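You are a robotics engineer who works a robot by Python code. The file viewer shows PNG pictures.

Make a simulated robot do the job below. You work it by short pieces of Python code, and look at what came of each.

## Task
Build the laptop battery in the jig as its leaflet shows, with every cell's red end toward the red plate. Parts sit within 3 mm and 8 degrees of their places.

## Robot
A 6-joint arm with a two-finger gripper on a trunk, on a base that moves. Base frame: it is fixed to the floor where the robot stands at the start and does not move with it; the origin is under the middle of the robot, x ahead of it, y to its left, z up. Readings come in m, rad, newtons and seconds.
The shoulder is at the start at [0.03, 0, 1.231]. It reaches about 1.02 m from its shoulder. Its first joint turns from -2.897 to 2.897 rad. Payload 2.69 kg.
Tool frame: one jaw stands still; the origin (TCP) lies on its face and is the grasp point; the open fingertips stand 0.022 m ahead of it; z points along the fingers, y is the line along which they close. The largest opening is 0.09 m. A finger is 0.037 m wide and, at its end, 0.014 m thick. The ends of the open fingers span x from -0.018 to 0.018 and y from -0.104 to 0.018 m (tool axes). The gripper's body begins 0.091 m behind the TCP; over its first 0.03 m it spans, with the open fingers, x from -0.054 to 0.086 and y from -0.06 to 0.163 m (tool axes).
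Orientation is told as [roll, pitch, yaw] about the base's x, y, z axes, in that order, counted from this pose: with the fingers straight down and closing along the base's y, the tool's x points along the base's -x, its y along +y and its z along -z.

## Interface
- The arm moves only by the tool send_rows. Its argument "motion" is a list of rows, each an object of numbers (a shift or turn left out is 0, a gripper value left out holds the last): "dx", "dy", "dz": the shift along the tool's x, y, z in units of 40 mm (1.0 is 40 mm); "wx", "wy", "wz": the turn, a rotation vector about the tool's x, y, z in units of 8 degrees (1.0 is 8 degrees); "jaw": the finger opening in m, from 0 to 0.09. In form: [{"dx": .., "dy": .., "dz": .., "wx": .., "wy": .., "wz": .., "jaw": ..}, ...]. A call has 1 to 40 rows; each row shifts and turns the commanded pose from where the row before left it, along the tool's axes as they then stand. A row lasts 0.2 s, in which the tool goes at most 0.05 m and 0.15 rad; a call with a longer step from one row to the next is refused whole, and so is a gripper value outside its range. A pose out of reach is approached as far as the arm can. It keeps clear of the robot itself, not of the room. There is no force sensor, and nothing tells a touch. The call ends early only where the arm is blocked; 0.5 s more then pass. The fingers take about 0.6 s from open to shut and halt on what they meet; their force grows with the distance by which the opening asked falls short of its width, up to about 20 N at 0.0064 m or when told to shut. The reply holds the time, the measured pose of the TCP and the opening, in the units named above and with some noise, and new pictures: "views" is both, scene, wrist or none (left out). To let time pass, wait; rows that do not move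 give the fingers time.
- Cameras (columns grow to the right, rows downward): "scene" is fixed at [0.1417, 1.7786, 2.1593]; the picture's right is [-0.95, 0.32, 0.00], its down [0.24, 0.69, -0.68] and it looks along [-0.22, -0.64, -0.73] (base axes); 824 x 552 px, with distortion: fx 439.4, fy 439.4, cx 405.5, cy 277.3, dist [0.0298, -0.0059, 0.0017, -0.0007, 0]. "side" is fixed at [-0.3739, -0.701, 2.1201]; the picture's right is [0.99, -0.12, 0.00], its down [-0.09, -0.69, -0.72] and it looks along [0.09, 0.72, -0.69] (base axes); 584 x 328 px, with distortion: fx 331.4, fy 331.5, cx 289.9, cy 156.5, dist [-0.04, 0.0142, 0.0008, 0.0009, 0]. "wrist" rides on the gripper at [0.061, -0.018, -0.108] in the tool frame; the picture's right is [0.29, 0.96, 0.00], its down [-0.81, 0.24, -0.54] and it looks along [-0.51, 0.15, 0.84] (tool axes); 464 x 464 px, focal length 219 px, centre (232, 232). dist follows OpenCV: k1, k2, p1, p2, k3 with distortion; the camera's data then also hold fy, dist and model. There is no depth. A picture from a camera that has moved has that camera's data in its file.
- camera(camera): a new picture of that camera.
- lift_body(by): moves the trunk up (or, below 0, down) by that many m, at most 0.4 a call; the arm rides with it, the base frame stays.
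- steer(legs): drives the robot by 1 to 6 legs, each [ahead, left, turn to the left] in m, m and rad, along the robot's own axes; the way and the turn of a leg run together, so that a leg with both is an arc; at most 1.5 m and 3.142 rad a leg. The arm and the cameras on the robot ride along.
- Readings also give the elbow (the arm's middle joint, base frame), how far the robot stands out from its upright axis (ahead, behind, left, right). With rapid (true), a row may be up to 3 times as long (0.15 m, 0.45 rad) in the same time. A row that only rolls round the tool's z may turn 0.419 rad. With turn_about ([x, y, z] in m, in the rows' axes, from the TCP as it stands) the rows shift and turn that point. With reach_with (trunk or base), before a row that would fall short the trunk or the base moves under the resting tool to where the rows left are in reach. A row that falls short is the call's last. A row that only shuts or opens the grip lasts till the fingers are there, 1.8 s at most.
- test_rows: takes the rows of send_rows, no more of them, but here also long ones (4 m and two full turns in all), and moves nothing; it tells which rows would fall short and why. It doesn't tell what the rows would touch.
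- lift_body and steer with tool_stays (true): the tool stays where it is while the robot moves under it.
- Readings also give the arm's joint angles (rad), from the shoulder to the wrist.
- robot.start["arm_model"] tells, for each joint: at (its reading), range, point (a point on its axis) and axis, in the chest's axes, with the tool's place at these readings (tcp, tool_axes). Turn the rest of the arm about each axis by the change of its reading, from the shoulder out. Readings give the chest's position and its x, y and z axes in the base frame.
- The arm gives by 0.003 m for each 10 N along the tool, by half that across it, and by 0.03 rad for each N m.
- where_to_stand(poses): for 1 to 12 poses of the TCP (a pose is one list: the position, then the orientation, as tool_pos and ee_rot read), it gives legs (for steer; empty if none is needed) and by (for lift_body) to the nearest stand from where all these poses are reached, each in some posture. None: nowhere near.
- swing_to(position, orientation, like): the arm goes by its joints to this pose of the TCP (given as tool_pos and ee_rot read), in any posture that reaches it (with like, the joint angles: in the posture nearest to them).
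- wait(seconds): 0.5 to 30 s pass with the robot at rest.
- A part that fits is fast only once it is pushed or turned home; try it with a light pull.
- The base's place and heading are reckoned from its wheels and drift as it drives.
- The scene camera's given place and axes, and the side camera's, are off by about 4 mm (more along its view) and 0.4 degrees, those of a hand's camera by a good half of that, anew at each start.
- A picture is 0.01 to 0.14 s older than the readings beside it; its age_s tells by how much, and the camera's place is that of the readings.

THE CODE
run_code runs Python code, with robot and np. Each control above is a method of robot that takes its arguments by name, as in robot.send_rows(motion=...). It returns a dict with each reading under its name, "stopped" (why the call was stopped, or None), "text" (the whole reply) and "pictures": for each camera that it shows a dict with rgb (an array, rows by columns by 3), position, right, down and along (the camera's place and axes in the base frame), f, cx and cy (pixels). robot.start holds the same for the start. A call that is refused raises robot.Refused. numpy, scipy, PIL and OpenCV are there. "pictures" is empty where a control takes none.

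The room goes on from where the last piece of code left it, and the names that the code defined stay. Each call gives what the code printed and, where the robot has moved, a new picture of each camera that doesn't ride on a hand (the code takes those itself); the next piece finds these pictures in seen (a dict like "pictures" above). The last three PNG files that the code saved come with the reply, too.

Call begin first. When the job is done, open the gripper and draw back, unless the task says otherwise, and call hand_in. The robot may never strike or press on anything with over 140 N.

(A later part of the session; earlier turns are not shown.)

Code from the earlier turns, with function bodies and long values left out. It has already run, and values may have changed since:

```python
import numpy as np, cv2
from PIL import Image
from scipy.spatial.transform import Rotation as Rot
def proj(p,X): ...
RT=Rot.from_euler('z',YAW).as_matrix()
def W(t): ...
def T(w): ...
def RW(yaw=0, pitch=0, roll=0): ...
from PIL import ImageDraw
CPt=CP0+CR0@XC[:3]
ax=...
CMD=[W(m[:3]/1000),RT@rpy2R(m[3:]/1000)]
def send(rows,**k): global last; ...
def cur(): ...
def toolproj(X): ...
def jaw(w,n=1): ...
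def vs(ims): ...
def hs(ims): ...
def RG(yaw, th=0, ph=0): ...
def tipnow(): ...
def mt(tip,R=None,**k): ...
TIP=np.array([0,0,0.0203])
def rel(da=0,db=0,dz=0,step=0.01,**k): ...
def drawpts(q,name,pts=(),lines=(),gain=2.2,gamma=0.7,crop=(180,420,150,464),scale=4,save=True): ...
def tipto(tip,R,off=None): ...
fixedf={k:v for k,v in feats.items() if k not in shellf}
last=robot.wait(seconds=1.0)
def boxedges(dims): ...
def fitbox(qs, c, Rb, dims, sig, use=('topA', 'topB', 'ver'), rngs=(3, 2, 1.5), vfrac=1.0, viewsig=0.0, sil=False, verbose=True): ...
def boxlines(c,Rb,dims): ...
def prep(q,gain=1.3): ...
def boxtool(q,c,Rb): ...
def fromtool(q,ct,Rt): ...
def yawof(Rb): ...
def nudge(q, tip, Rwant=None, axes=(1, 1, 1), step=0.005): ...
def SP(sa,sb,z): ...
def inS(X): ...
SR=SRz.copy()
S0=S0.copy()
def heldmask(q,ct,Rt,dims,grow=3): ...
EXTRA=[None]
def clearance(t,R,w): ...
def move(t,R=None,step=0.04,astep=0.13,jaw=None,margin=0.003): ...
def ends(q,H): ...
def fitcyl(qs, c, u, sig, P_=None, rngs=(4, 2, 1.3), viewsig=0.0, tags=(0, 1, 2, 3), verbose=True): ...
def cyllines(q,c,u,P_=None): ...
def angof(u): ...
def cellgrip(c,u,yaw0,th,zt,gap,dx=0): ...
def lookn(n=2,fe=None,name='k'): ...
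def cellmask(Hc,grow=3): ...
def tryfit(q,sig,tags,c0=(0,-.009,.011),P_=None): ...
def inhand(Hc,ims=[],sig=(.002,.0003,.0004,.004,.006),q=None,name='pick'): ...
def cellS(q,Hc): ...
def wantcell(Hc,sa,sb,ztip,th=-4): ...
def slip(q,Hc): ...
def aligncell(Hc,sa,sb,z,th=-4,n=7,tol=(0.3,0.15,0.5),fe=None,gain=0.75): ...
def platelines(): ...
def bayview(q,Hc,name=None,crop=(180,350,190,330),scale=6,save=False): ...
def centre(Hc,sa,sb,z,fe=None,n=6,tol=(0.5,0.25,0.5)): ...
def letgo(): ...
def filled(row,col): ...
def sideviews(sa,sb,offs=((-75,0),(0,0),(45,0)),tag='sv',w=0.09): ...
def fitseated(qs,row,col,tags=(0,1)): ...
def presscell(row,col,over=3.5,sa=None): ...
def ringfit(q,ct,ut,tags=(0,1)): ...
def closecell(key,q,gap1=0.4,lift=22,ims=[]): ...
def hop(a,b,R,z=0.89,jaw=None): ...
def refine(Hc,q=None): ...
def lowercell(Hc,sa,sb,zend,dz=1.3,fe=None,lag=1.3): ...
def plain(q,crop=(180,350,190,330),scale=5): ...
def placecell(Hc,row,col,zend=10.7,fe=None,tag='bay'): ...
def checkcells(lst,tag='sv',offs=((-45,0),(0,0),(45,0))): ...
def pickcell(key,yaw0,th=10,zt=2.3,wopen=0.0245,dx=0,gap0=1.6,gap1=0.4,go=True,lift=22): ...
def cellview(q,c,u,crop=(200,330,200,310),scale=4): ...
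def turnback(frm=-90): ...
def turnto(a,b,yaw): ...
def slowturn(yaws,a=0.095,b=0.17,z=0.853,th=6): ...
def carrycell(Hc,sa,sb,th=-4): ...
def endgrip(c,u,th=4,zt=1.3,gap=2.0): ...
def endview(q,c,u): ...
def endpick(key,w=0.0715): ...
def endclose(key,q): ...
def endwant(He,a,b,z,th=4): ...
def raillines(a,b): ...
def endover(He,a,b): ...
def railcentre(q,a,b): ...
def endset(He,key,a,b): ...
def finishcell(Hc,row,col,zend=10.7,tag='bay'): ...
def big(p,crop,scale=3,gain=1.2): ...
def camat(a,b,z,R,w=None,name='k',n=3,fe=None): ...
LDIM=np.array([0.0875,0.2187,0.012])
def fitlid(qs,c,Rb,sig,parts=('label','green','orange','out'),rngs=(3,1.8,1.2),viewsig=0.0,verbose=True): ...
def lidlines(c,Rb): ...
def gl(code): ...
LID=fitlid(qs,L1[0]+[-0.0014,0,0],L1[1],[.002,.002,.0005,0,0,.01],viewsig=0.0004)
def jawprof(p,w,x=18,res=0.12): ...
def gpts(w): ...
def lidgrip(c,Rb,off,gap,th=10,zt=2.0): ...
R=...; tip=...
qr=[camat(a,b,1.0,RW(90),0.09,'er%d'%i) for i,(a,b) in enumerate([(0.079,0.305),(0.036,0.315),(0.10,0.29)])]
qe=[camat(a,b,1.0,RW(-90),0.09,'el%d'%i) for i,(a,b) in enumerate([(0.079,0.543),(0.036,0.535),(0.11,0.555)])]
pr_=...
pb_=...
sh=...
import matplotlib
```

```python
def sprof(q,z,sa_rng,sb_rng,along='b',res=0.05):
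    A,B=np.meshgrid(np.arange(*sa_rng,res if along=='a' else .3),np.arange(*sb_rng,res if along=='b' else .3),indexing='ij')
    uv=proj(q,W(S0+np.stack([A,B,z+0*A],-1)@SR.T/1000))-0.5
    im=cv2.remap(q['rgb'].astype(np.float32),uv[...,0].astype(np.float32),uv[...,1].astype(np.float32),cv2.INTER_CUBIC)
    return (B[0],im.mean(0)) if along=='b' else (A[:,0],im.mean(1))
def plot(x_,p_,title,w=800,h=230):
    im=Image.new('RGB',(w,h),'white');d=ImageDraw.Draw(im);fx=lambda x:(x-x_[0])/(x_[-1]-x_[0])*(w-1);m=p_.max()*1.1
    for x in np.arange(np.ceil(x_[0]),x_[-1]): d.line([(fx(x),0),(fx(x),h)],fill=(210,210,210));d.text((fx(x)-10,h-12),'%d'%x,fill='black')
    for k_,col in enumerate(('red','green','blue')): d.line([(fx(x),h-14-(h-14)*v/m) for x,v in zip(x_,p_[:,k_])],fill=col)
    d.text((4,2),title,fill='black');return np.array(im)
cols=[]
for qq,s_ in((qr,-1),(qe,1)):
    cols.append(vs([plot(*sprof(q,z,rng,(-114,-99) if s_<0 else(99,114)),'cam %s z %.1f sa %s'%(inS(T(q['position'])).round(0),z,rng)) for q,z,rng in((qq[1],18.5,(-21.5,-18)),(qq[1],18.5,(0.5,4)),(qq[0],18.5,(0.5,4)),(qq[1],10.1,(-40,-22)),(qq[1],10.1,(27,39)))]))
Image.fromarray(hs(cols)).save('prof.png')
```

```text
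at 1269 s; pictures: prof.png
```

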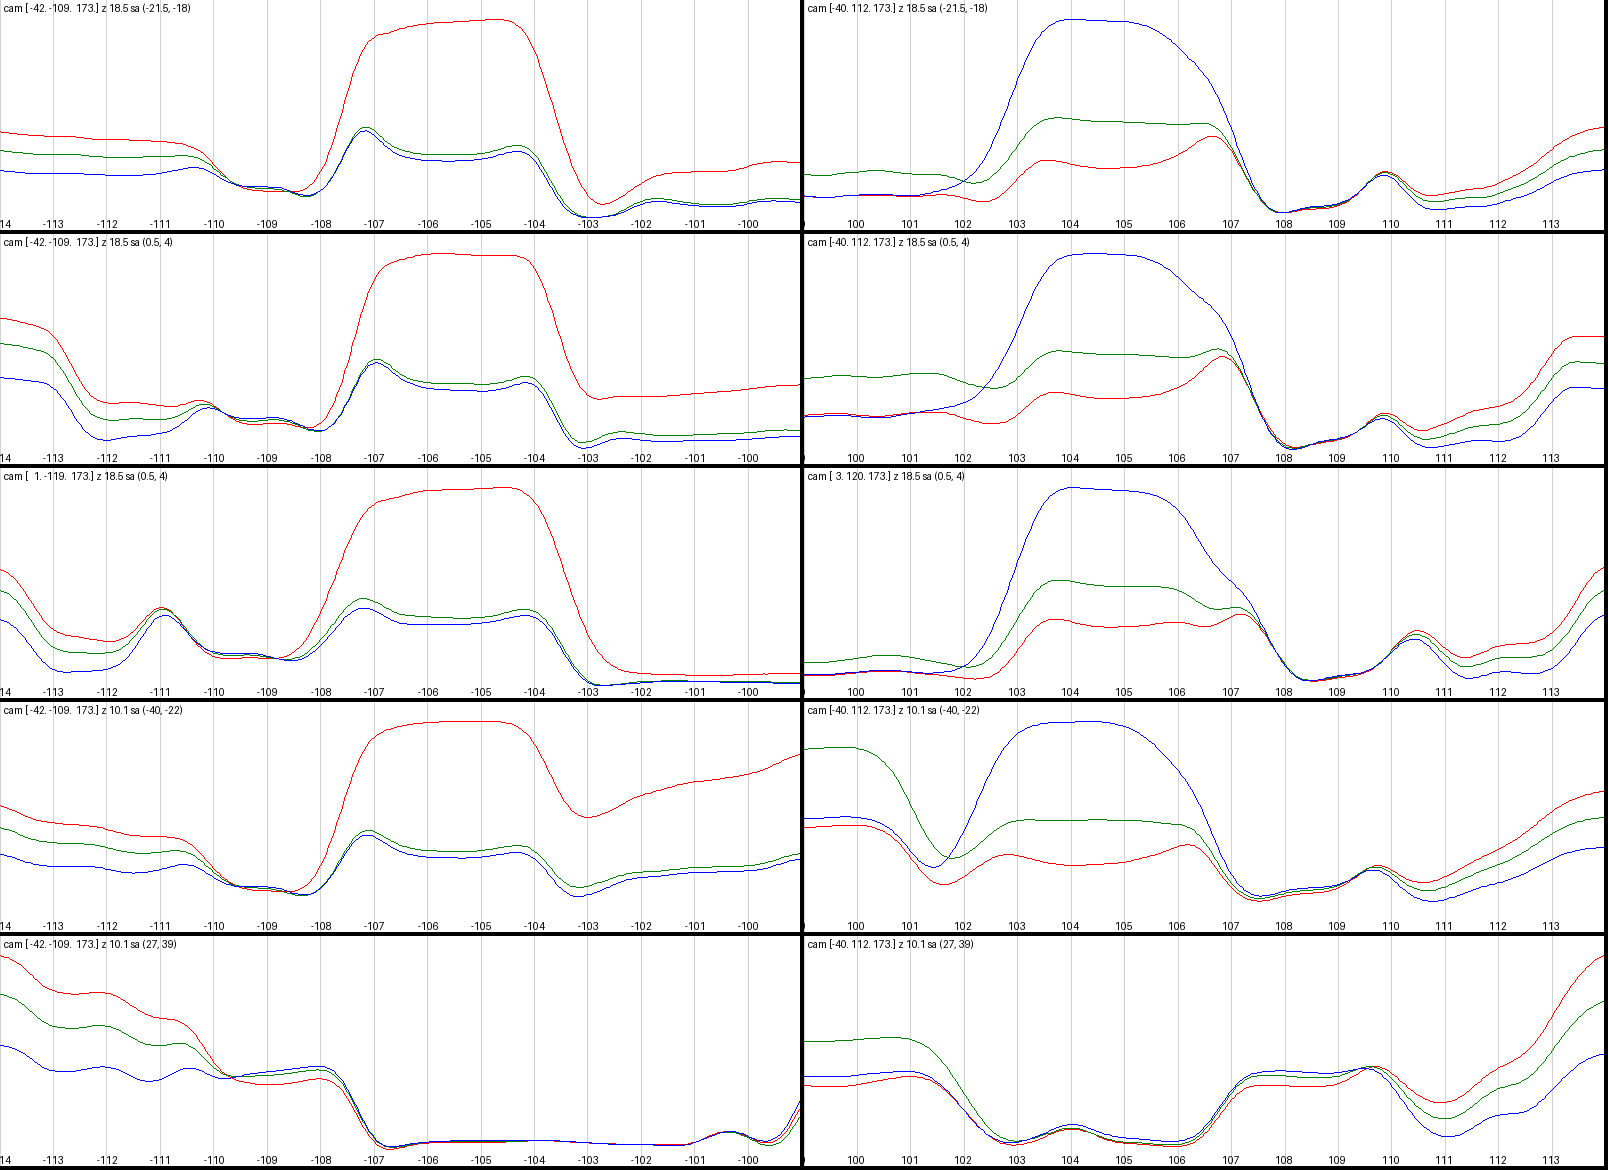

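```python
S0=SP(0.2,-0.27,0);print(S0)
hop(0.10,0.44,RW(0),z=0.885);hop(0.12,0.38,RG(90,10),z=0.885)
move.__defaults__=(None,0.04,0.13,None,0.001)
OFF=-58
tip,R=lidgrip(*LID,OFF,1.0);mt(tip+[-0.004,0,0.04],R,step=0.02);mt(tip+[0,0,0.022],R,step=0.01)
ims=[]
def lidview(q,L,crop=(190,464,150,464),scale=3,gain=1.8): return drawpts(q,'',lines=lidlines(*L),gain=gain,crop=crop,scale=scale,save=False)
for dz in(0.014,0.008):
    q=lookn(2,fe={});Lq=fitlid([q],*LID,[.002,.002,.0005,0,0,.01]);tip,R=lidgrip(*Lq,OFF,1.0);print('tip-want',((q['tip']-tip)*1000).round(2));nudge(q,tip+[0,0,dz],R,step=0.004)
q=lookn(2,fe={});Lq=fitlid([q],*LID,[.002,.002,.0005,0,0,.01]);tip,R=lidgrip(*Lq,OFF,1.0);print('tip-want',((q['tip']-tip)*1000).round(2))
Image.fromarray(hs([lidview(q,Lq),plain(q,(190,464,150,464),3)])).save('lidpick.png')
```

```text
[0.0792 0.424  0.8321]
  lid [283.32 424.36 836.26] rot [-0.   -0.   -0.09] n 499 med px 0.1
tip-want [ 0.99  0.12 27.08]
  lid [283.68 425.64 836.56] rot [-0.   -0.   -0.02] n 465 med px 0.12
tip-want [-0.43 -0.29 13.12]
  lid [283.29 424.6  837.53] rot [-0.   -0.   -0.13] n 464 med px 0.12
tip-want [-0.02  0.31  8.06]
at 1280 s; pictures: scene, side, lidpick.png
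```

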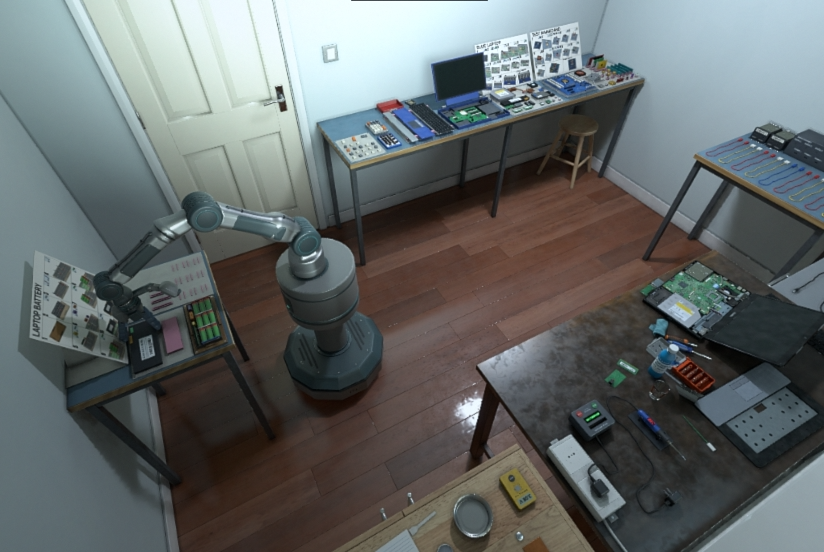

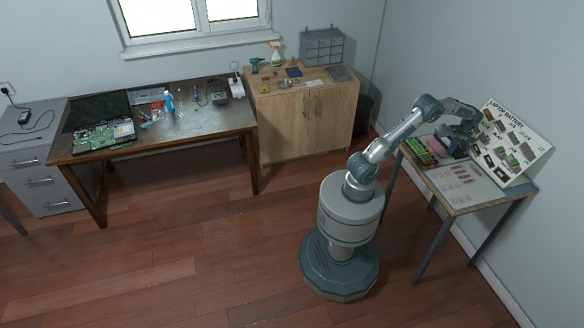

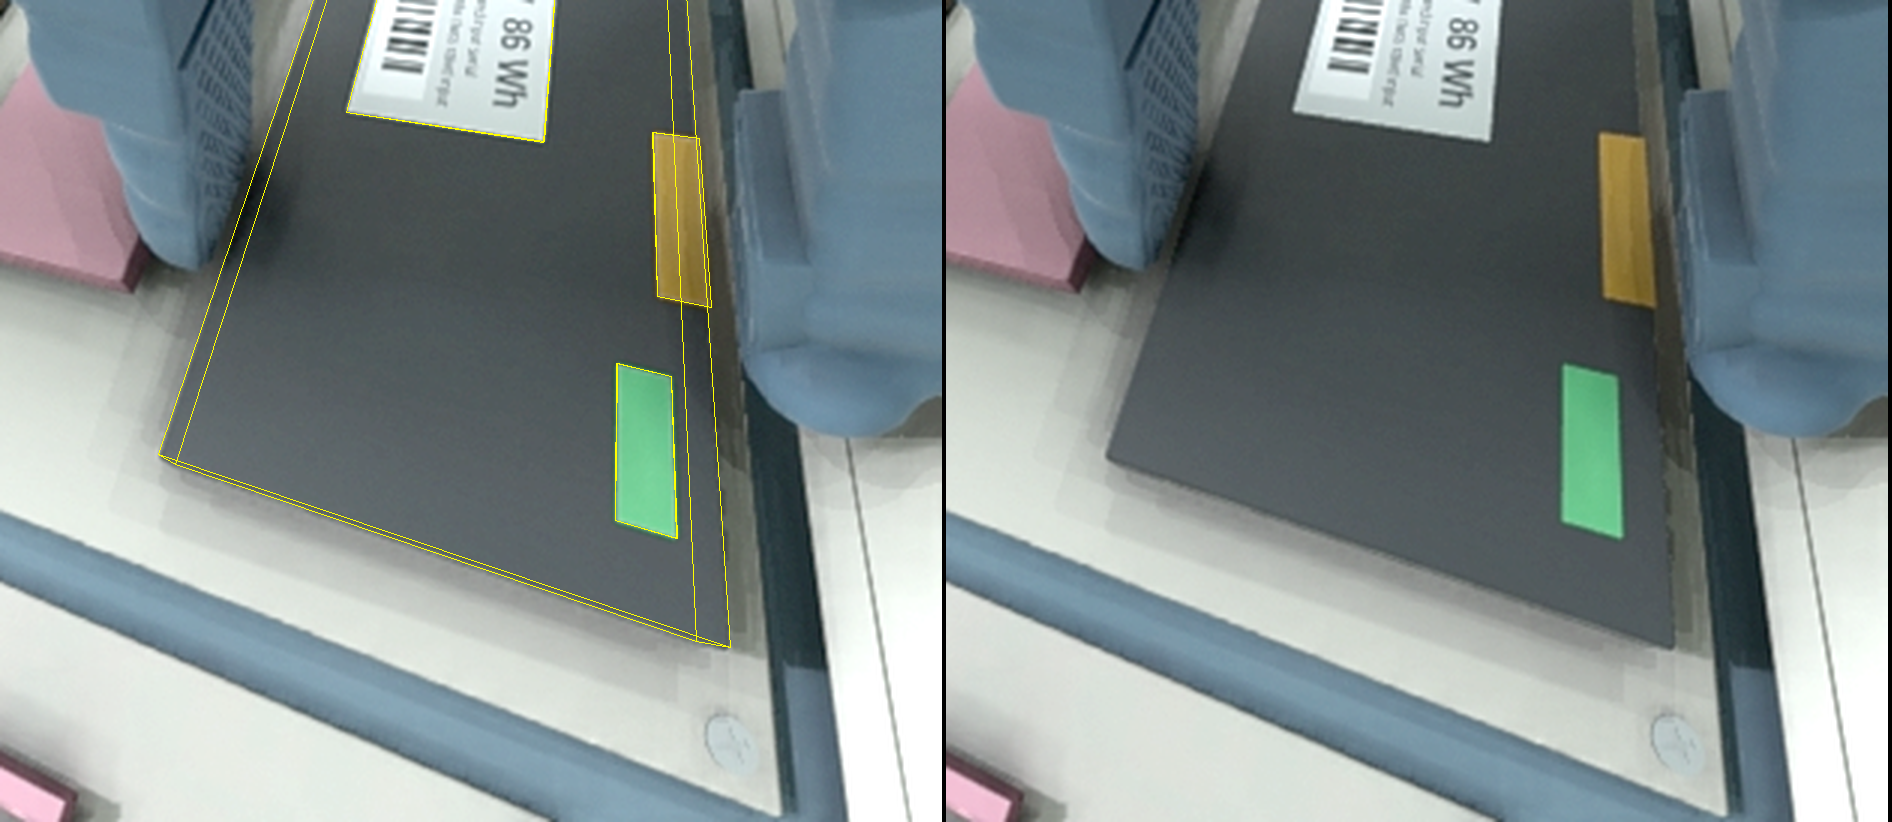

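```python
print('cmd-actual',((tipnow()-q['tip'])*1000).round(1))
move.__defaults__=(None,0.04,0.13,None,-0.001)
for dz,gap in((0.003,0.9),(0.0,0.5)):
    tip,R=lidgrip(*Lq,OFF,gap);nudge(q,tip+[0,0,dz],R,step=0.003)
    q=lookn(2,fe={});Lq=fitlid([q],*LID,[.002,.002,.0005,0,0,.01]);tip,R=lidgrip(*Lq,OFF,gap);print('tip-want',((q['tip']-tip)*1000).round(2),'leaflet',round(clearance(q['tp'],RT@q['tR'],0.09)[0],4))
e_=(q['tip']-tip)*1000;assert abs(e_[0])<1.0 and abs(e_[2])<1.2
print('widths',jaw(0.0855,2),jaw(0.079,2))
def lidtool(q,L,sig=(.002,.002,.001,.01,.01,.01),v=True):
    L=fitlid([q],*L,sig,verbose=v);ct,Rt=boxtool(q,*L)
    if v: print('   in tool',(ct*1000).round(2),Rot.from_matrix((RT.T@RG(90,10))@Rt).as_euler('xyz',degrees=True).round(2),'w',last['width'])
    return dict(c=ct,R=Rt,d=LDIM,yaw=0),L
q=lookn(3,fe={});HL,Lq=lidtool(q,Lq)
rel(dz=3.5,step=0.0012);q=lookn(3,fe={});HL2,Lq=lidtool(q,fromtool(q,HL['c'],HL['R']))
Image.fromarray(lidview(q,Lq,crop=(100,464,150,464))).save('lidpick.png')
```

```text
cmd-actual [-0.2 -0.  -4.7]
  lid [283.18 424.55 835.93] rot [-0.   -0.   -0.03] n 412 med px 0.11
tip-want [-0.34 -0.15  3.24] leaflet 0.005
  lid [284.52 424.77 836.48] rot [-0.  -0.   0.2] n 389 med px 0.12
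tip-want [-0.92  0.22  0.01] leaflet 0.0021
widths 0.0873 0.0864
  lid [283.67 425.81 837.49] rot [ 0.1  -0.1   0.13] n 377 med px 0.12
   in tool [-57.5  -43.16   2.31] [-0.23 -0.12  0.01] w 0.0864
  lid [283.68 424.74 839.97] rot [-0.06  0.26  0.2 ] n 374 med px 0.1
   in tool [-57.71 -43.21   2.45] [-0.21  0.02  0.04] w 0.0864
at 1284 s; pictures: scene, side, lidpick.png
```

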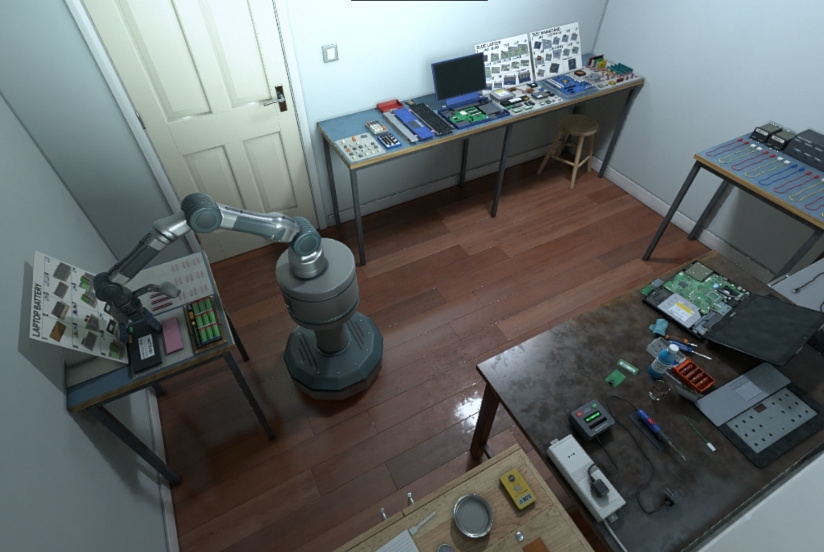

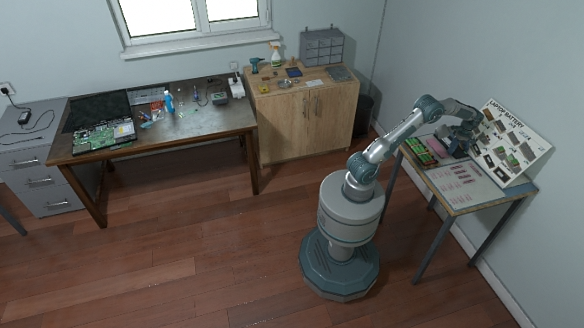

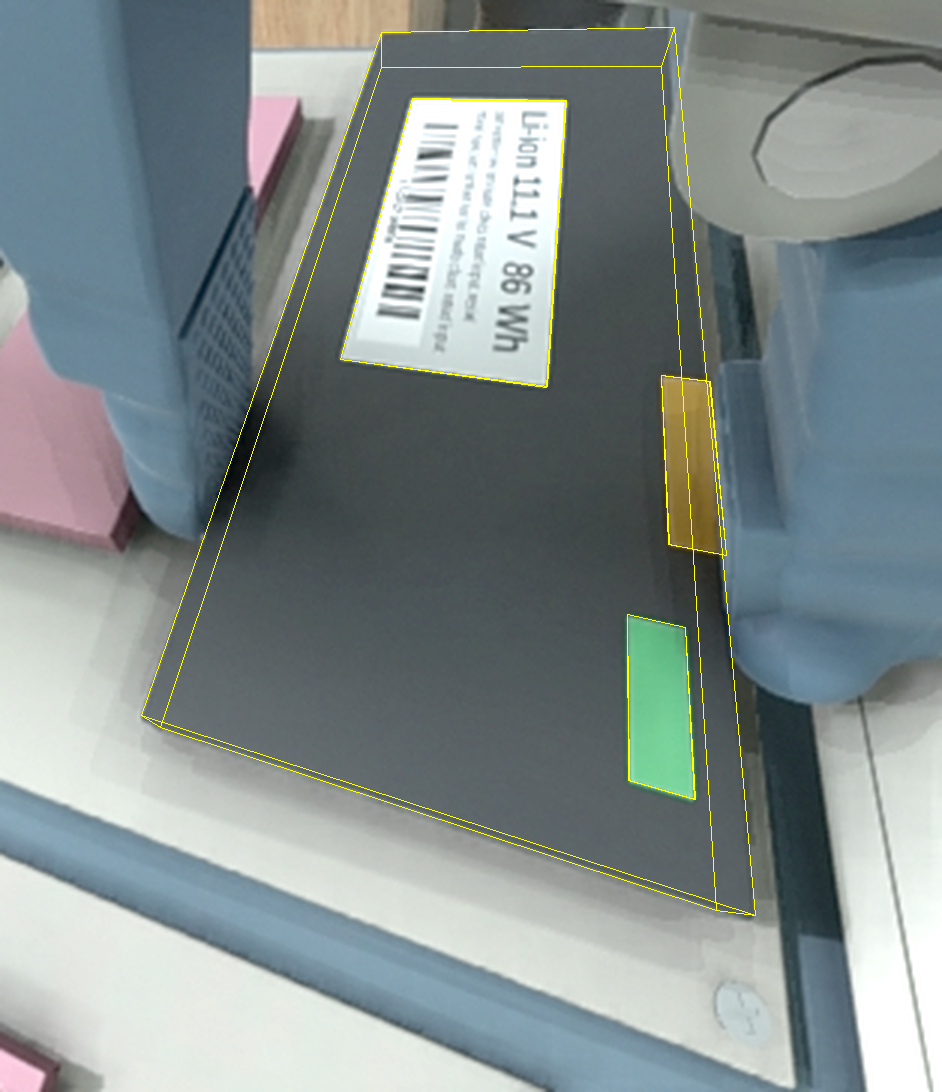

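```python
rel(dz=20,step=0.004);move.__defaults__=(None,0.04,0.13,None,0.003)
q=lookn(3,fe={});HL,Lq=lidtool(q,fromtool(q,HL2['c'],HL2['R']))
rel(-30,0,14,step=0.008)
def lidwant(sa,sb,zb,tilt=0.0,yaw=0.0):
    # sa,sb,zb: middle of the lid's lower RIGHT edge is at (sa, sb-109.35, zb); tilt>0 lifts the left end
    Rb=SR@Rot.from_euler('xz',[tilt,yaw],degrees=True).as_matrix();c=SP(sa,sb-109.35,zb)+Rb@[0,0.10935,0.012]
    tR=Rb@HL['R'].T;return c-tR@HL['c']+tR@TIP,RT@tR
def lidS(q,H=None):
    H=HL if H is None else H;c,Rb=fromtool(q,H['c'],H['R'])
    r_=inS(c+Rb@[0,-0.10935,-0.012])+[0,109.35,0];l_=inS(c+Rb@[0,0.10935,-0.012])-[0,109.35,0]
    return r_,l_,Rot.from_matrix(SR.T@Rb).as_euler('xyz',degrees=True)
tip,R=lidwant(0,0,32);mt(tip,R,step=0.012)
q=lookn(3,fe={});HL,Lq=lidtool(q,fromtool(q,HL['c'],HL['R']));EXTRA[0]=heldmask(q,HL['c'],HL['R'],LDIM,grow=2)
q=lookn(3);print(q['nf'],[v.round(2) for v in lidS(q)])
_=drawpts(q,'lidover',pts=q['used'],lines=lidlines(*fromtool(q,HL['c'],HL['R'])),gain=1.8,crop=(100,464,120,464),scale=3)
```

```text
lid [283.97 425.61 861.07] rot [0.01 0.3  0.08] n 381 med px 0.12
   in tool [-57.72 -43.21   2.46] [-0.22  0.02  0.04] w 0.0864
  lid [ 79.8  423.63 881.85] rot [-0.14 -0.25 -0.44] n 383 med px 0.16
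   in tool [-57.3  -43.11   2.2 ] [-0.31 -0.33 -0.04] w 0.0864
2 [array([-0.65, -0.59, 37.6 ]), array([ 1.04, -0.58, 37.06]), array([-0.14, -0.23, -0.44])]
at 1290 s; pictures: scene, side, lidover.png
```

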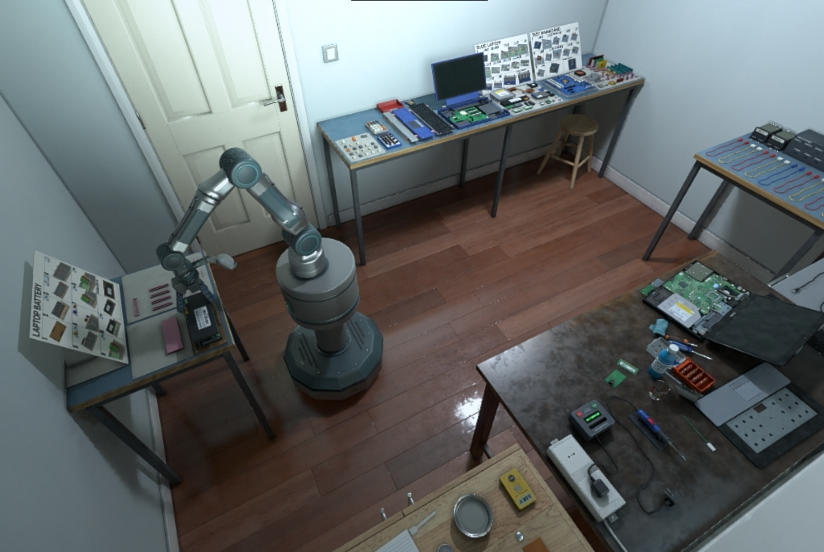

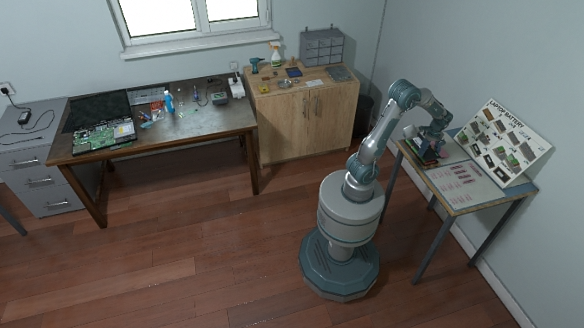

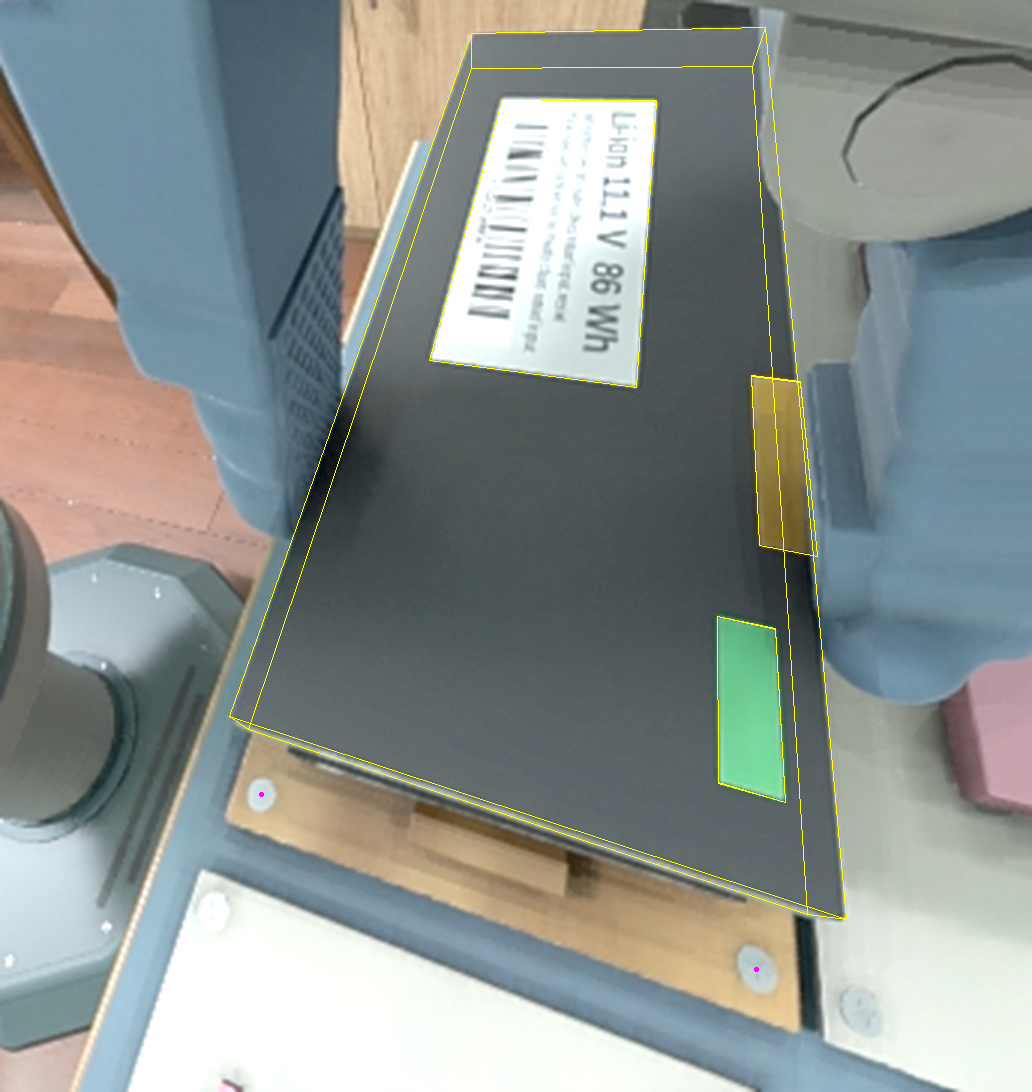

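```python
HL=dict(c=np.array([-.05755,-.04316,.00233]),R=(Rot.from_matrix([HL['R'],HL2['R']]).mean()).as_matrix(),d=LDIM,yaw=0)
def lidlook(n=2):
    o=[]
    for i in range(n):
        if i: send([{}])
        q=lookn(2);o.append(np.concatenate(lidS(q)))
    return q,np.mean(o,0)
def gripchange(q,ref=None):
    L=fitlid([q],*fromtool(q,HL['c'],HL['R']),(.002,.002,.002,.02,.02,.01),parts=('label','green','orange'),verbose=False);ct,Rt=boxtool(q,*L)
    return np.r_[(ct-HL['c'])*1000,np.degrees(Rot.from_matrix(HL['R'].T@Rt).as_rotvec())]
def lidstate(tag='',n=1):
    q,o=lidlook(n);g=gripchange(q)-G0[0]
    print(tag,'right',o[:3].round(2),'left',o[3:6].round(2),'rot',o[6:].round(2),'nf',q['nf'],'| grip',g.round(2),last['width']);return q,o,g
def lidcorrect(o,sa,sb,zb,tilt,yaw,gain=(1,1,1),rot=True,step=0.004):
    # turn about the lower right edge and shift by what is missing
    piv_t=HL['c']+HL['R']@[0,-0.10935,-0.012];tR=RT.T@CMD[1];piv=cur()+tR@piv_t
    dR=Rot.from_euler('xyz',(np.array([tilt,0,yaw])-o[6:])*rot,degrees=True).as_matrix();tR2=dR@tR
    move(piv+(np.array([sa,sb,zb])-o[:3])*gain/1000-tR2@piv_t,RT@tR2,step=step,astep=0.01)
G0=[np.zeros(6)];G0[0]=gripchange(lookn(3));print(G0[0].round(2))
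TG=(-0.6,-1.6);TILT=1.6;YW=0.1
q,o,g=lidstate('start',2)
lidcorrect(o,*TG,25,TILT,YW);q,o,g=lidstate('25',3)
lidcorrect(o,*TG,21.5,TILT,YW,gain=(.8,.8,1));q,o,g=lidstate('21.5',3)
_=drawpts(q,'lidover',pts=q['used'],lines=lidlines(*fromtool(q,HL['c'],HL['R']))[:0],gain=2.2,crop=(310,464,170,430),scale=6)
```

```text
[ 0.04  0.   -0.05 -0.05  0.37  0.02]
start right [-0.42 -0.29 37.2 ] left [ 1.06 -0.3  36.79] rot [-0.11  0.   -0.39] nf 2 | grip [-0.    0.    0.   -0.01  0.    0.  ] 0.0864
25 right [-0.44 -0.91 24.16] left [-1.05 -1.01 30.66] rot [ 1.7  -0.08  0.16] nf 2 | grip [-0.01 -0.    0.02 -0.02 -0.    0.  ] 0.0864
21.5 right [-0.06 -1.52 21.96] left [-0.64 -1.64 28.71] rot [ 1.77 -0.12  0.15] nf 2 | grip [-0.01 -0.01  0.03 -0.01 -0.01 -0.01] 0.0864
at 1294 s; pictures: scene, side, lidover.png
```

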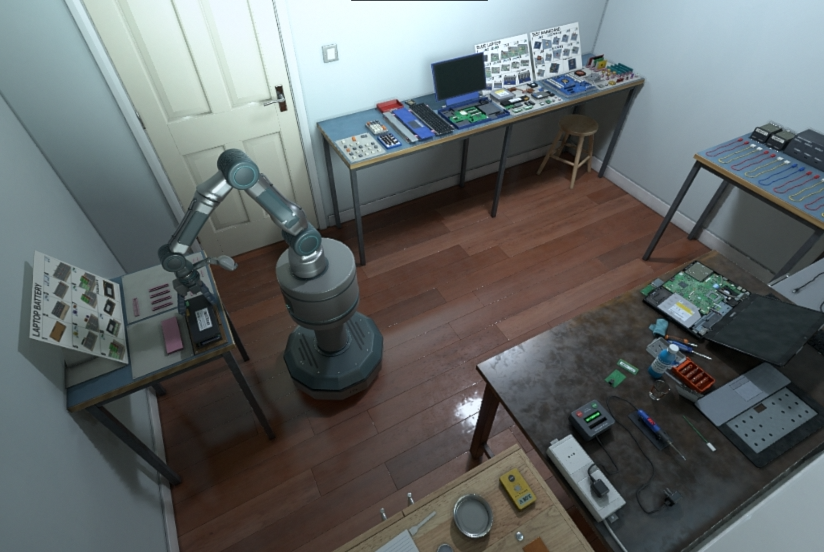

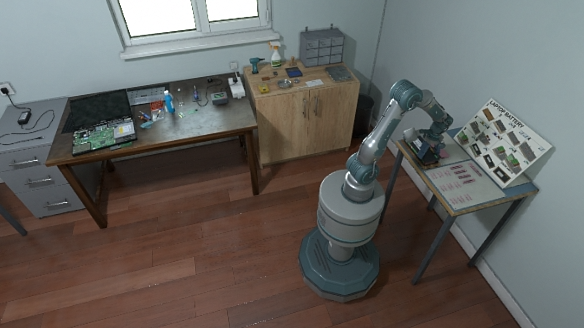

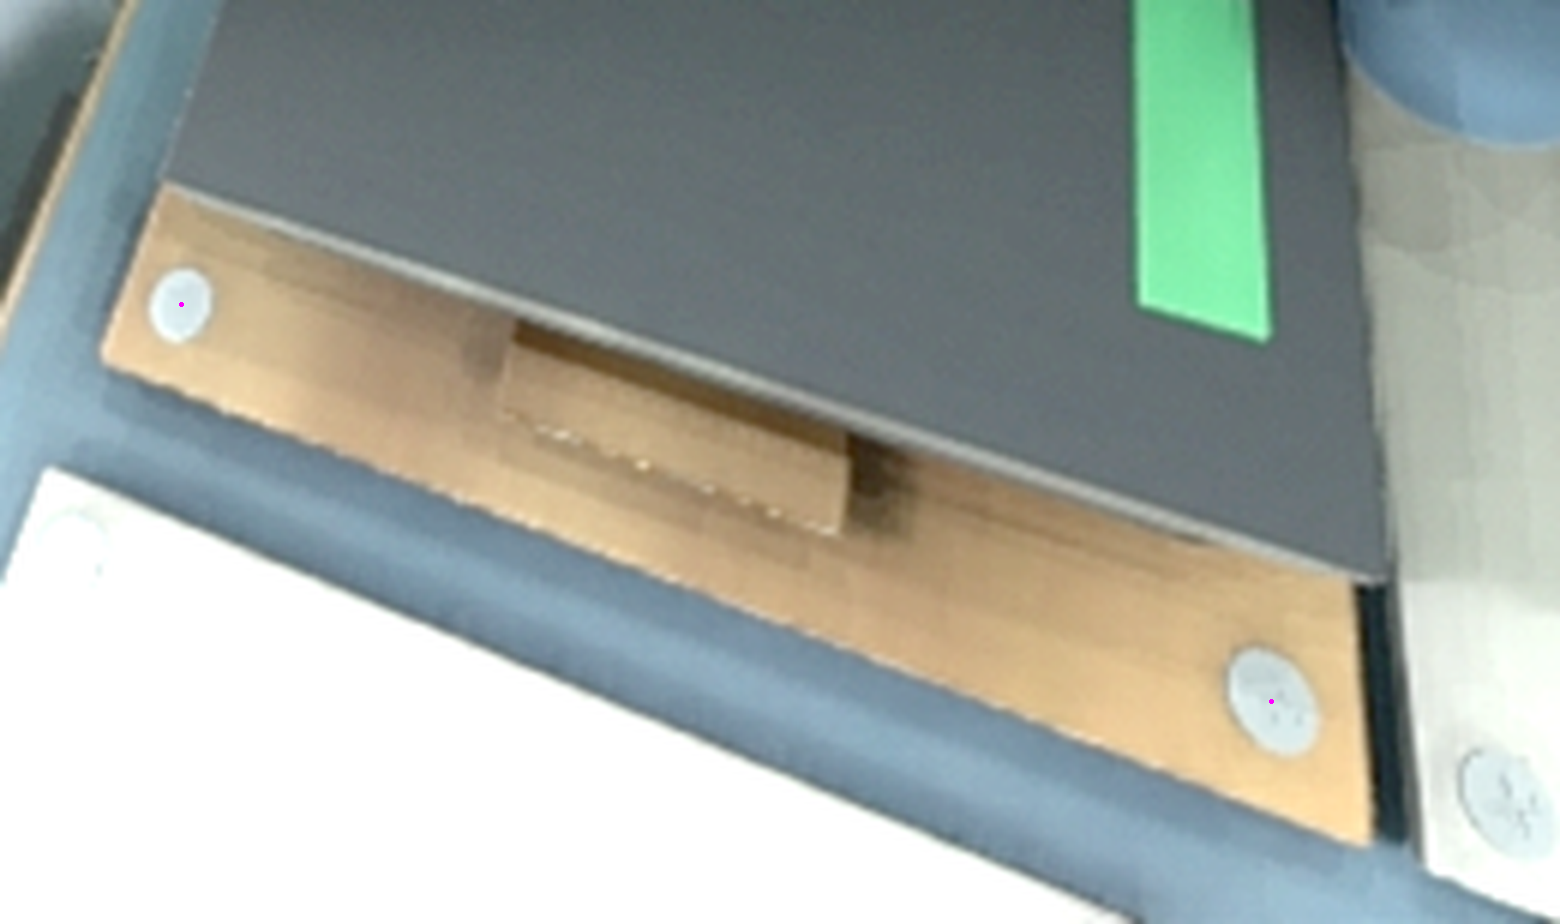

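```python
def liddown(o,sa,sb,zend,dz=1.1,corr_b=True):
    zc=o[2]
    while zc>zend+0.05:
        s_=min(dz,zc-zend);zc-=s_;d=np.array([sa,sb])-o[:2];d=np.where(np.abs(d)>0.2,0.45*d,0)*[1,corr_b]
        rel(d[0],d[1],-s_);q,o,g=lidstate('%.1f'%zc)
        if np.abs(g[3:]).max()>0.12 or np.abs(g[:3]).max()>0.2 or o[2]-zc>1.3: print('touch');return q,o,False
    return q,o,True
q,o,ok=liddown(o,-0.6,-1.6,15.0)
```

```text
20.9 right [-0.56 -1.62 20.8 ] left [-1.23 -1.72 27.7 ] rot [ 1.81 -0.1   0.17] nf 2 | grip [-0.    0.    0.03 -0.01  0.01  0.  ] 0.0864
19.8 right [-0.51 -0.86 19.45] left [-1.05 -0.95 25.85] rot [ 1.68 -0.03  0.14] nf 2 | grip [-0.01 -0.01  0.03 -0.02 -0.   -0.  ] 0.0864
18.7 right [-0.75 -1.96 18.31] left [-1.21 -2.06 24.84] rot [ 1.71 -0.08  0.12] nf 2 | grip [ 0.   -0.    0.03 -0.01 -0.01 -0.01] 0.0864
17.6 right [-0.95 -0.9  17.18] left [-1.53 -0.99 23.61] rot [ 1.69 -0.04  0.15] nf 2 | grip [-0.    0.    0.02 -0.02 -0.   -0.01] 0.0864
16.5 right [-0.51 -1.46 15.82] left [-1.01 -1.55 22.26] rot [ 1.69 -0.06  0.13] nf 2 | grip [-0.01 -0.01  0.05 -0.02  0.01 -0.  ] 0.0864
15.4 right [-0.92 -1.53 15.48] left [-1.44 -1.62 21.86] rot [ 1.67 -0.07  0.13] nf 2 | grip [-0.01  0.    0.03 -0.02  0.01 -0.  ] 0.0864
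15.0 right [-0.59 -1.71 15.05] left [-1.2  -1.81 21.63] rot [ 1.72 -0.14  0.16] nf 2 | grip [-0.   -0.    0.02 -0.02  0.   -0.  ] 0.0864
at 1297 s; pictures: scene, side
```

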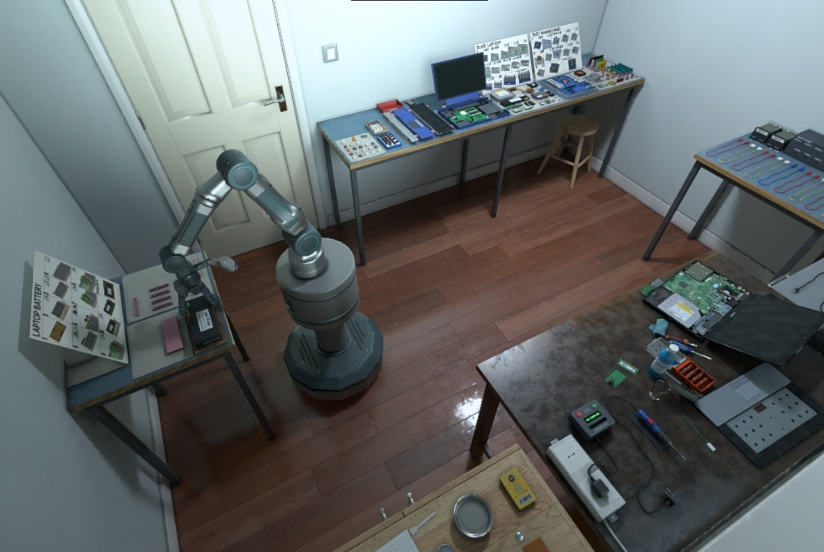

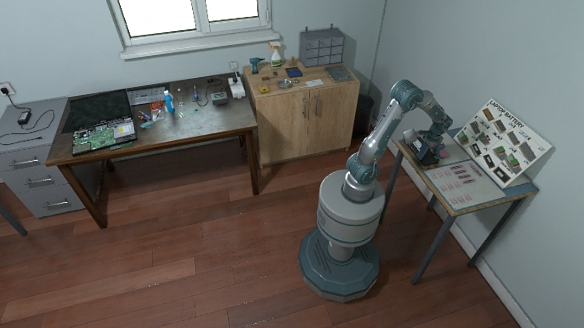

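```python
ims=[]
for sbw in(-0.9,-0.3,0.3,0.8):
    rel(0.4*(-0.6-o[0]),min(0.7,max(0.2,sbw-o[1])),0.4*(15-o[2]));q,o,g=lidstate('sb %.1f'%sbw,2)
    ims.append(drawpts(q,'',gain=2.2,crop=(335,435,180,410),scale=4,save=False))
    if np.abs(g[3:]).max()>0.2 or np.abs(g[:3]).max()>0.3: break
Image.fromarray(vs(ims)).save('slide.png')
```

```text
sb -0.9 right [-0.6  -1.51 14.96] left [-1.24 -1.62 21.58] rot [ 1.73 -0.13  0.16] nf 2 | grip [ 0.01 -0.    0.   -0.03  0.01 -0.01] 0.0864
sb -0.3 right [-0.63 -0.5  14.69] left [-1.29 -0.61 21.3 ] rot [ 1.73 -0.16  0.17] nf 2 | grip [ 0.01  0.01  0.03 -0.02  0.01 -0.  ] 0.0864
sb 0.3 right [-0.66  0.39 15.35] left [-1.2   0.29 21.79] rot [ 1.68 -0.07  0.14] nf 2 | grip [-0.01 -0.01  0.03 -0.04  0.02 -0.  ] 0.0864
sb 0.8 right [-0.63  0.37 15.36] left [-1.14  0.27 21.82] rot [ 1.69 -0.07  0.13] nf 2 | grip [ 0.   -0.01  0.04 -0.03  0.01 -0.  ] 0.0864
at 1300 s; pictures: scene, side, slide.png
```

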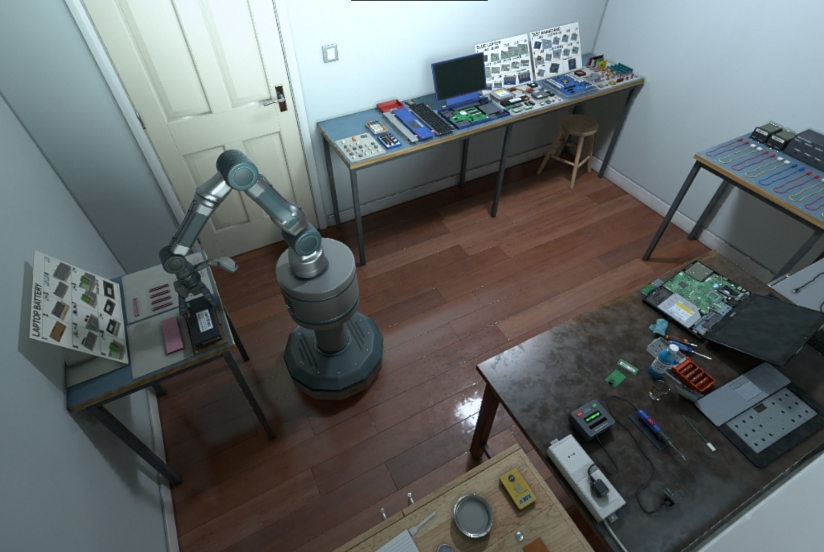

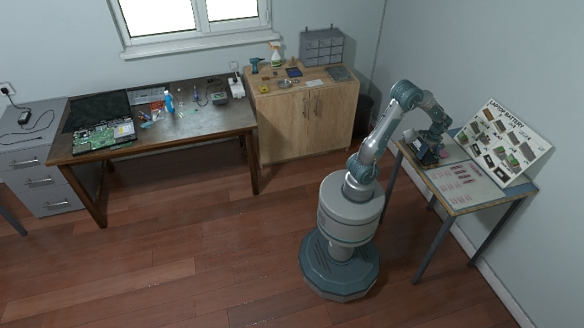

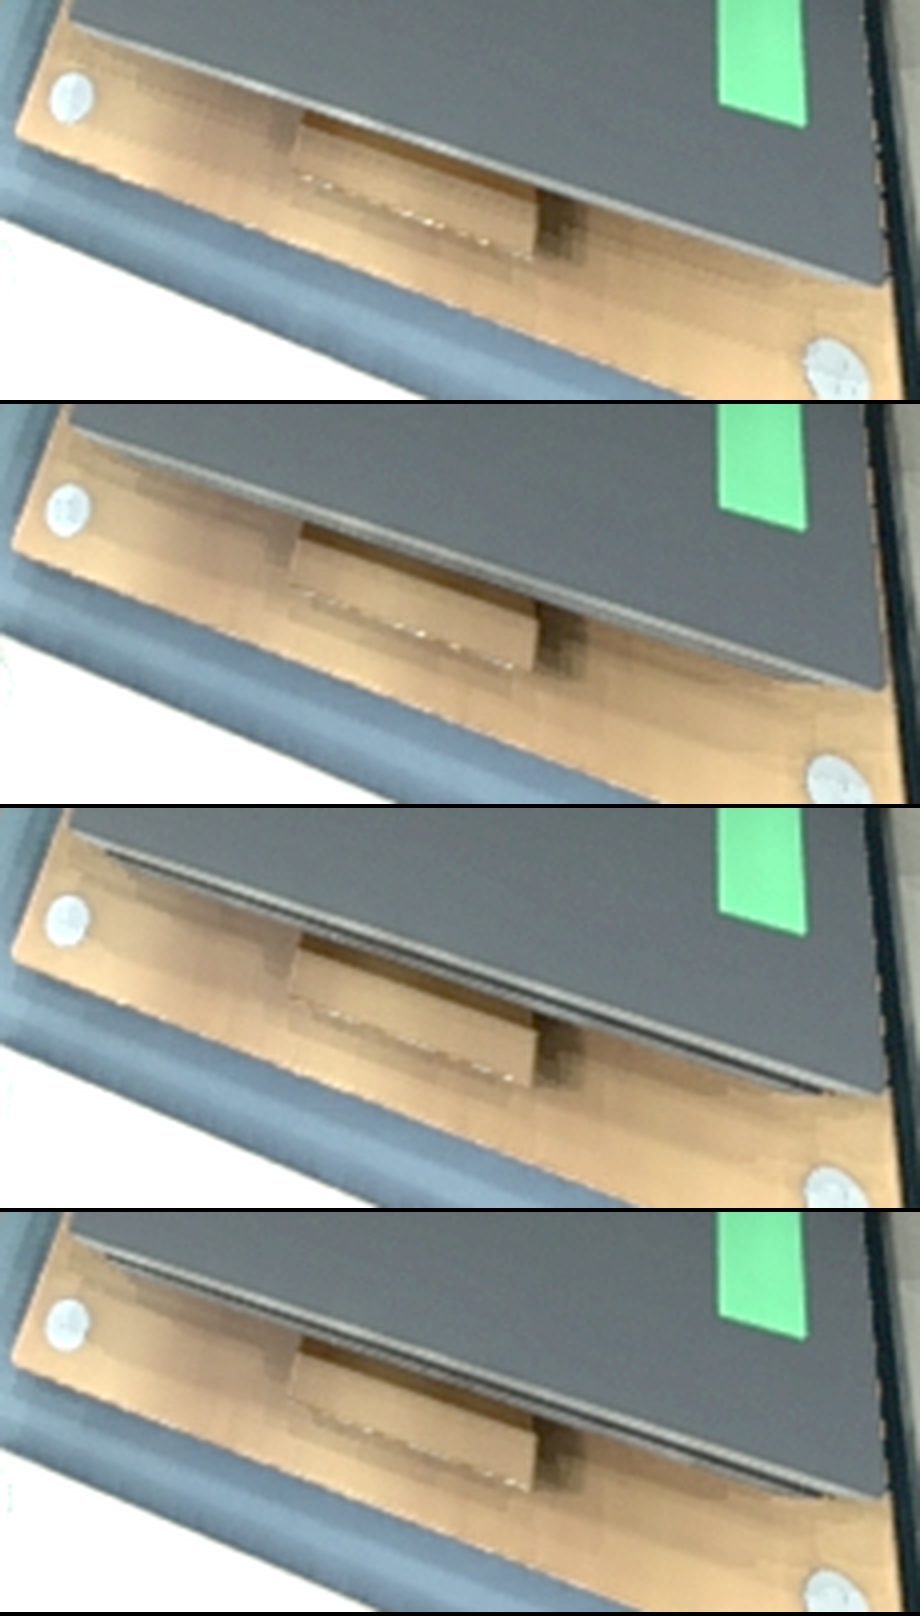

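```python
rel(0,0.35,0);q,o,g=lidstate('more',2)
def lidtilt(dt,db=0,dz=0,da=0):
    piv_t=HL['c']+HL['R']@[0,-0.10935,-0.012];tR=RT.T@CMD[1];piv=cur()+tR@piv_t;tR2=Rot.from_euler('x',dt,degrees=True).as_matrix()@tR
    move(piv+np.array([da,db,dz])/1000-tR2@piv_t,RT@tR2,step=0.002,astep=0.01)
for i in range(6):
    if o[6]<0.12: break
    lidtilt(-min(0.32,o[6]),db=np.clip(0.5*(0.6-o[1]),-0.2,0.3),dz=0.4*(15-o[2]),da=0.3*(-0.6-o[0]));q,o,g=lidstate('level',2)
    if np.abs(g[3:]).max()>0.14 or np.abs(g[:3]).max()>0.25: print('touch');break
```

```text
more right [-0.67  1.14 15.09] left [-1.26  1.03 21.61] rot [ 1.71 -0.15  0.15] nf 2 | grip [-0.01 -0.01  0.06 -0.03  0.01 -0.01] 0.0864
level right [-0.32  0.47 14.75] left [-0.92  0.42 19.  ] rot [1.11 0.29 0.16] nf 2 | grip [-0.   -0.02  0.04 -0.04  0.01 -0.01] 0.0864
level right [-0.34  1.3  14.57] left [-0.84  1.24 18.79] rot [1.11 0.16 0.14] nf 2 | grip [ 0.    0.    0.05 -0.04  0.02 -0.  ] 0.0864
level right [ 0.16  0.73 14.7 ] left [-0.21  0.71 17.81] rot [ 0.81 -0.12  0.09] nf 2 | grip [-0.01 -0.02  0.08 -0.04  0.02 -0.  ] 0.0864
level right [-0.46  0.57 14.7 ] left [-0.97  0.57 16.2 ] rot [0.4  0.22 0.13] nf 2 | grip [ 0.   -0.02  0.08 -0.03  0.01 -0.  ] 0.0864
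level right [-0.35  0.56 14.79] left [-0.87  0.56 16.3 ] rot [0.4  0.19 0.14] nf 2 | grip [-0.   -0.02  0.06 -0.04  0.01 -0.  ] 0.0864
level right [-0.77  0.27 15.36] left [-1.24  0.26 13.95] rot [-0.37  0.05  0.12] nf 2 | grip [-0.   -0.03  0.09 -0.05 -0.   -0.01] 0.0864
at 1305 s; pictures: scene, side
```

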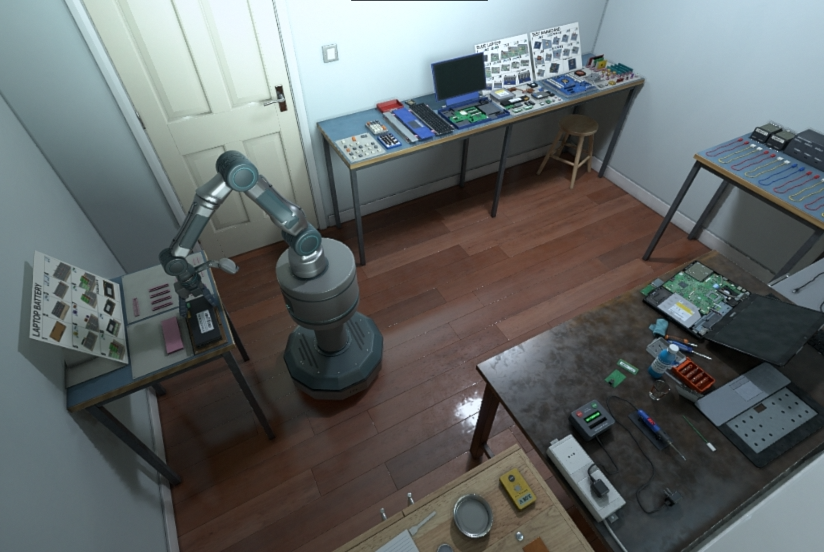

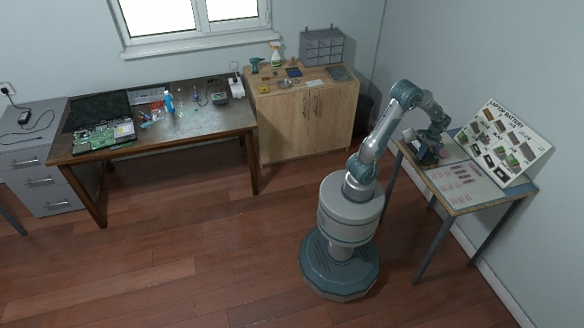

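```python
lidcorrect(o,-0.15,0.15,14.5,0.0,0.0,gain=(.7,.5,.6),step=0.002);q,o,g=lidstate('centred',3)
if abs(o[6])>0.25: lidtilt(-0.6*o[6]);q,o,g=lidstate('centred',3)
q,o,ok=liddown(o,0.0,0.15,9.3,dz=0.8)
_=drawpts(q,'lidover',gain=2.2,crop=(310,464,170,430),scale=5)
```

```text
centred right [-0.23  0.41 14.73] left [ 1.28  0.4  14.99] rot [ 0.07  0.03 -0.4 ] nf 2 | grip [ 0.01 -0.02  0.07 -0.05 -0.01 -0.01] 0.0864
13.9 right [-0.28  0.3  14.79] left [ 1.23  0.28 15.03] rot [ 0.06  0.03 -0.4 ] nf 2 | grip [ 0.   -0.03  0.09 -0.04  0.01 -0.01] 0.0864
13.1 right [ 0.15 -0.27 13.33] left [ 1.43 -0.29 13.58] rot [ 0.07 -0.05 -0.34] nf 2 | grip [-0.01 -0.02  0.09 -0.04  0.   -0.01] 0.0864
12.3 right [-0.43 -0.01 12.  ] left [ 0.91  0.01 12.09] rot [ 0.02 -0.03 -0.35] nf 2 | grip [-0.02 -0.02  0.1  -0.06  0.   -0.01] 0.0864
11.5 right [ 0.28  0.28 11.71] left [ 1.28  0.28 11.67] rot [-0.01 -0.06 -0.26] nf 2 | grip [-0.    0.    0.09 -0.05  0.01 -0.01] 0.0864
10.7 right [-0.24  0.1  11.37] left [ 1.19  0.1  11.6 ] rot [ 0.06 -0.1  -0.37] nf 2 | grip [-0.   -0.02  0.09 -0.06  0.02 -0.01] 0.0864
9.9 right [-0.65  0.02 10.05] left [ 0.74  0.02 10.04] rot [-0.01 -0.11 -0.37] nf 2 | grip [-0.   -0.01  0.1  -0.05 -0.01 -0.01] 0.0864
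9.3 right [0.04 0.41 9.71] left [ 0.83  0.42 10.07] rot [ 0.09 -0.05 -0.21] nf 2 | grip [-0.   -0.01  0.08 -0.06  0.01 -0.01] 0.0864
at 1309 s; pictures: scene, side, lidover.png
```

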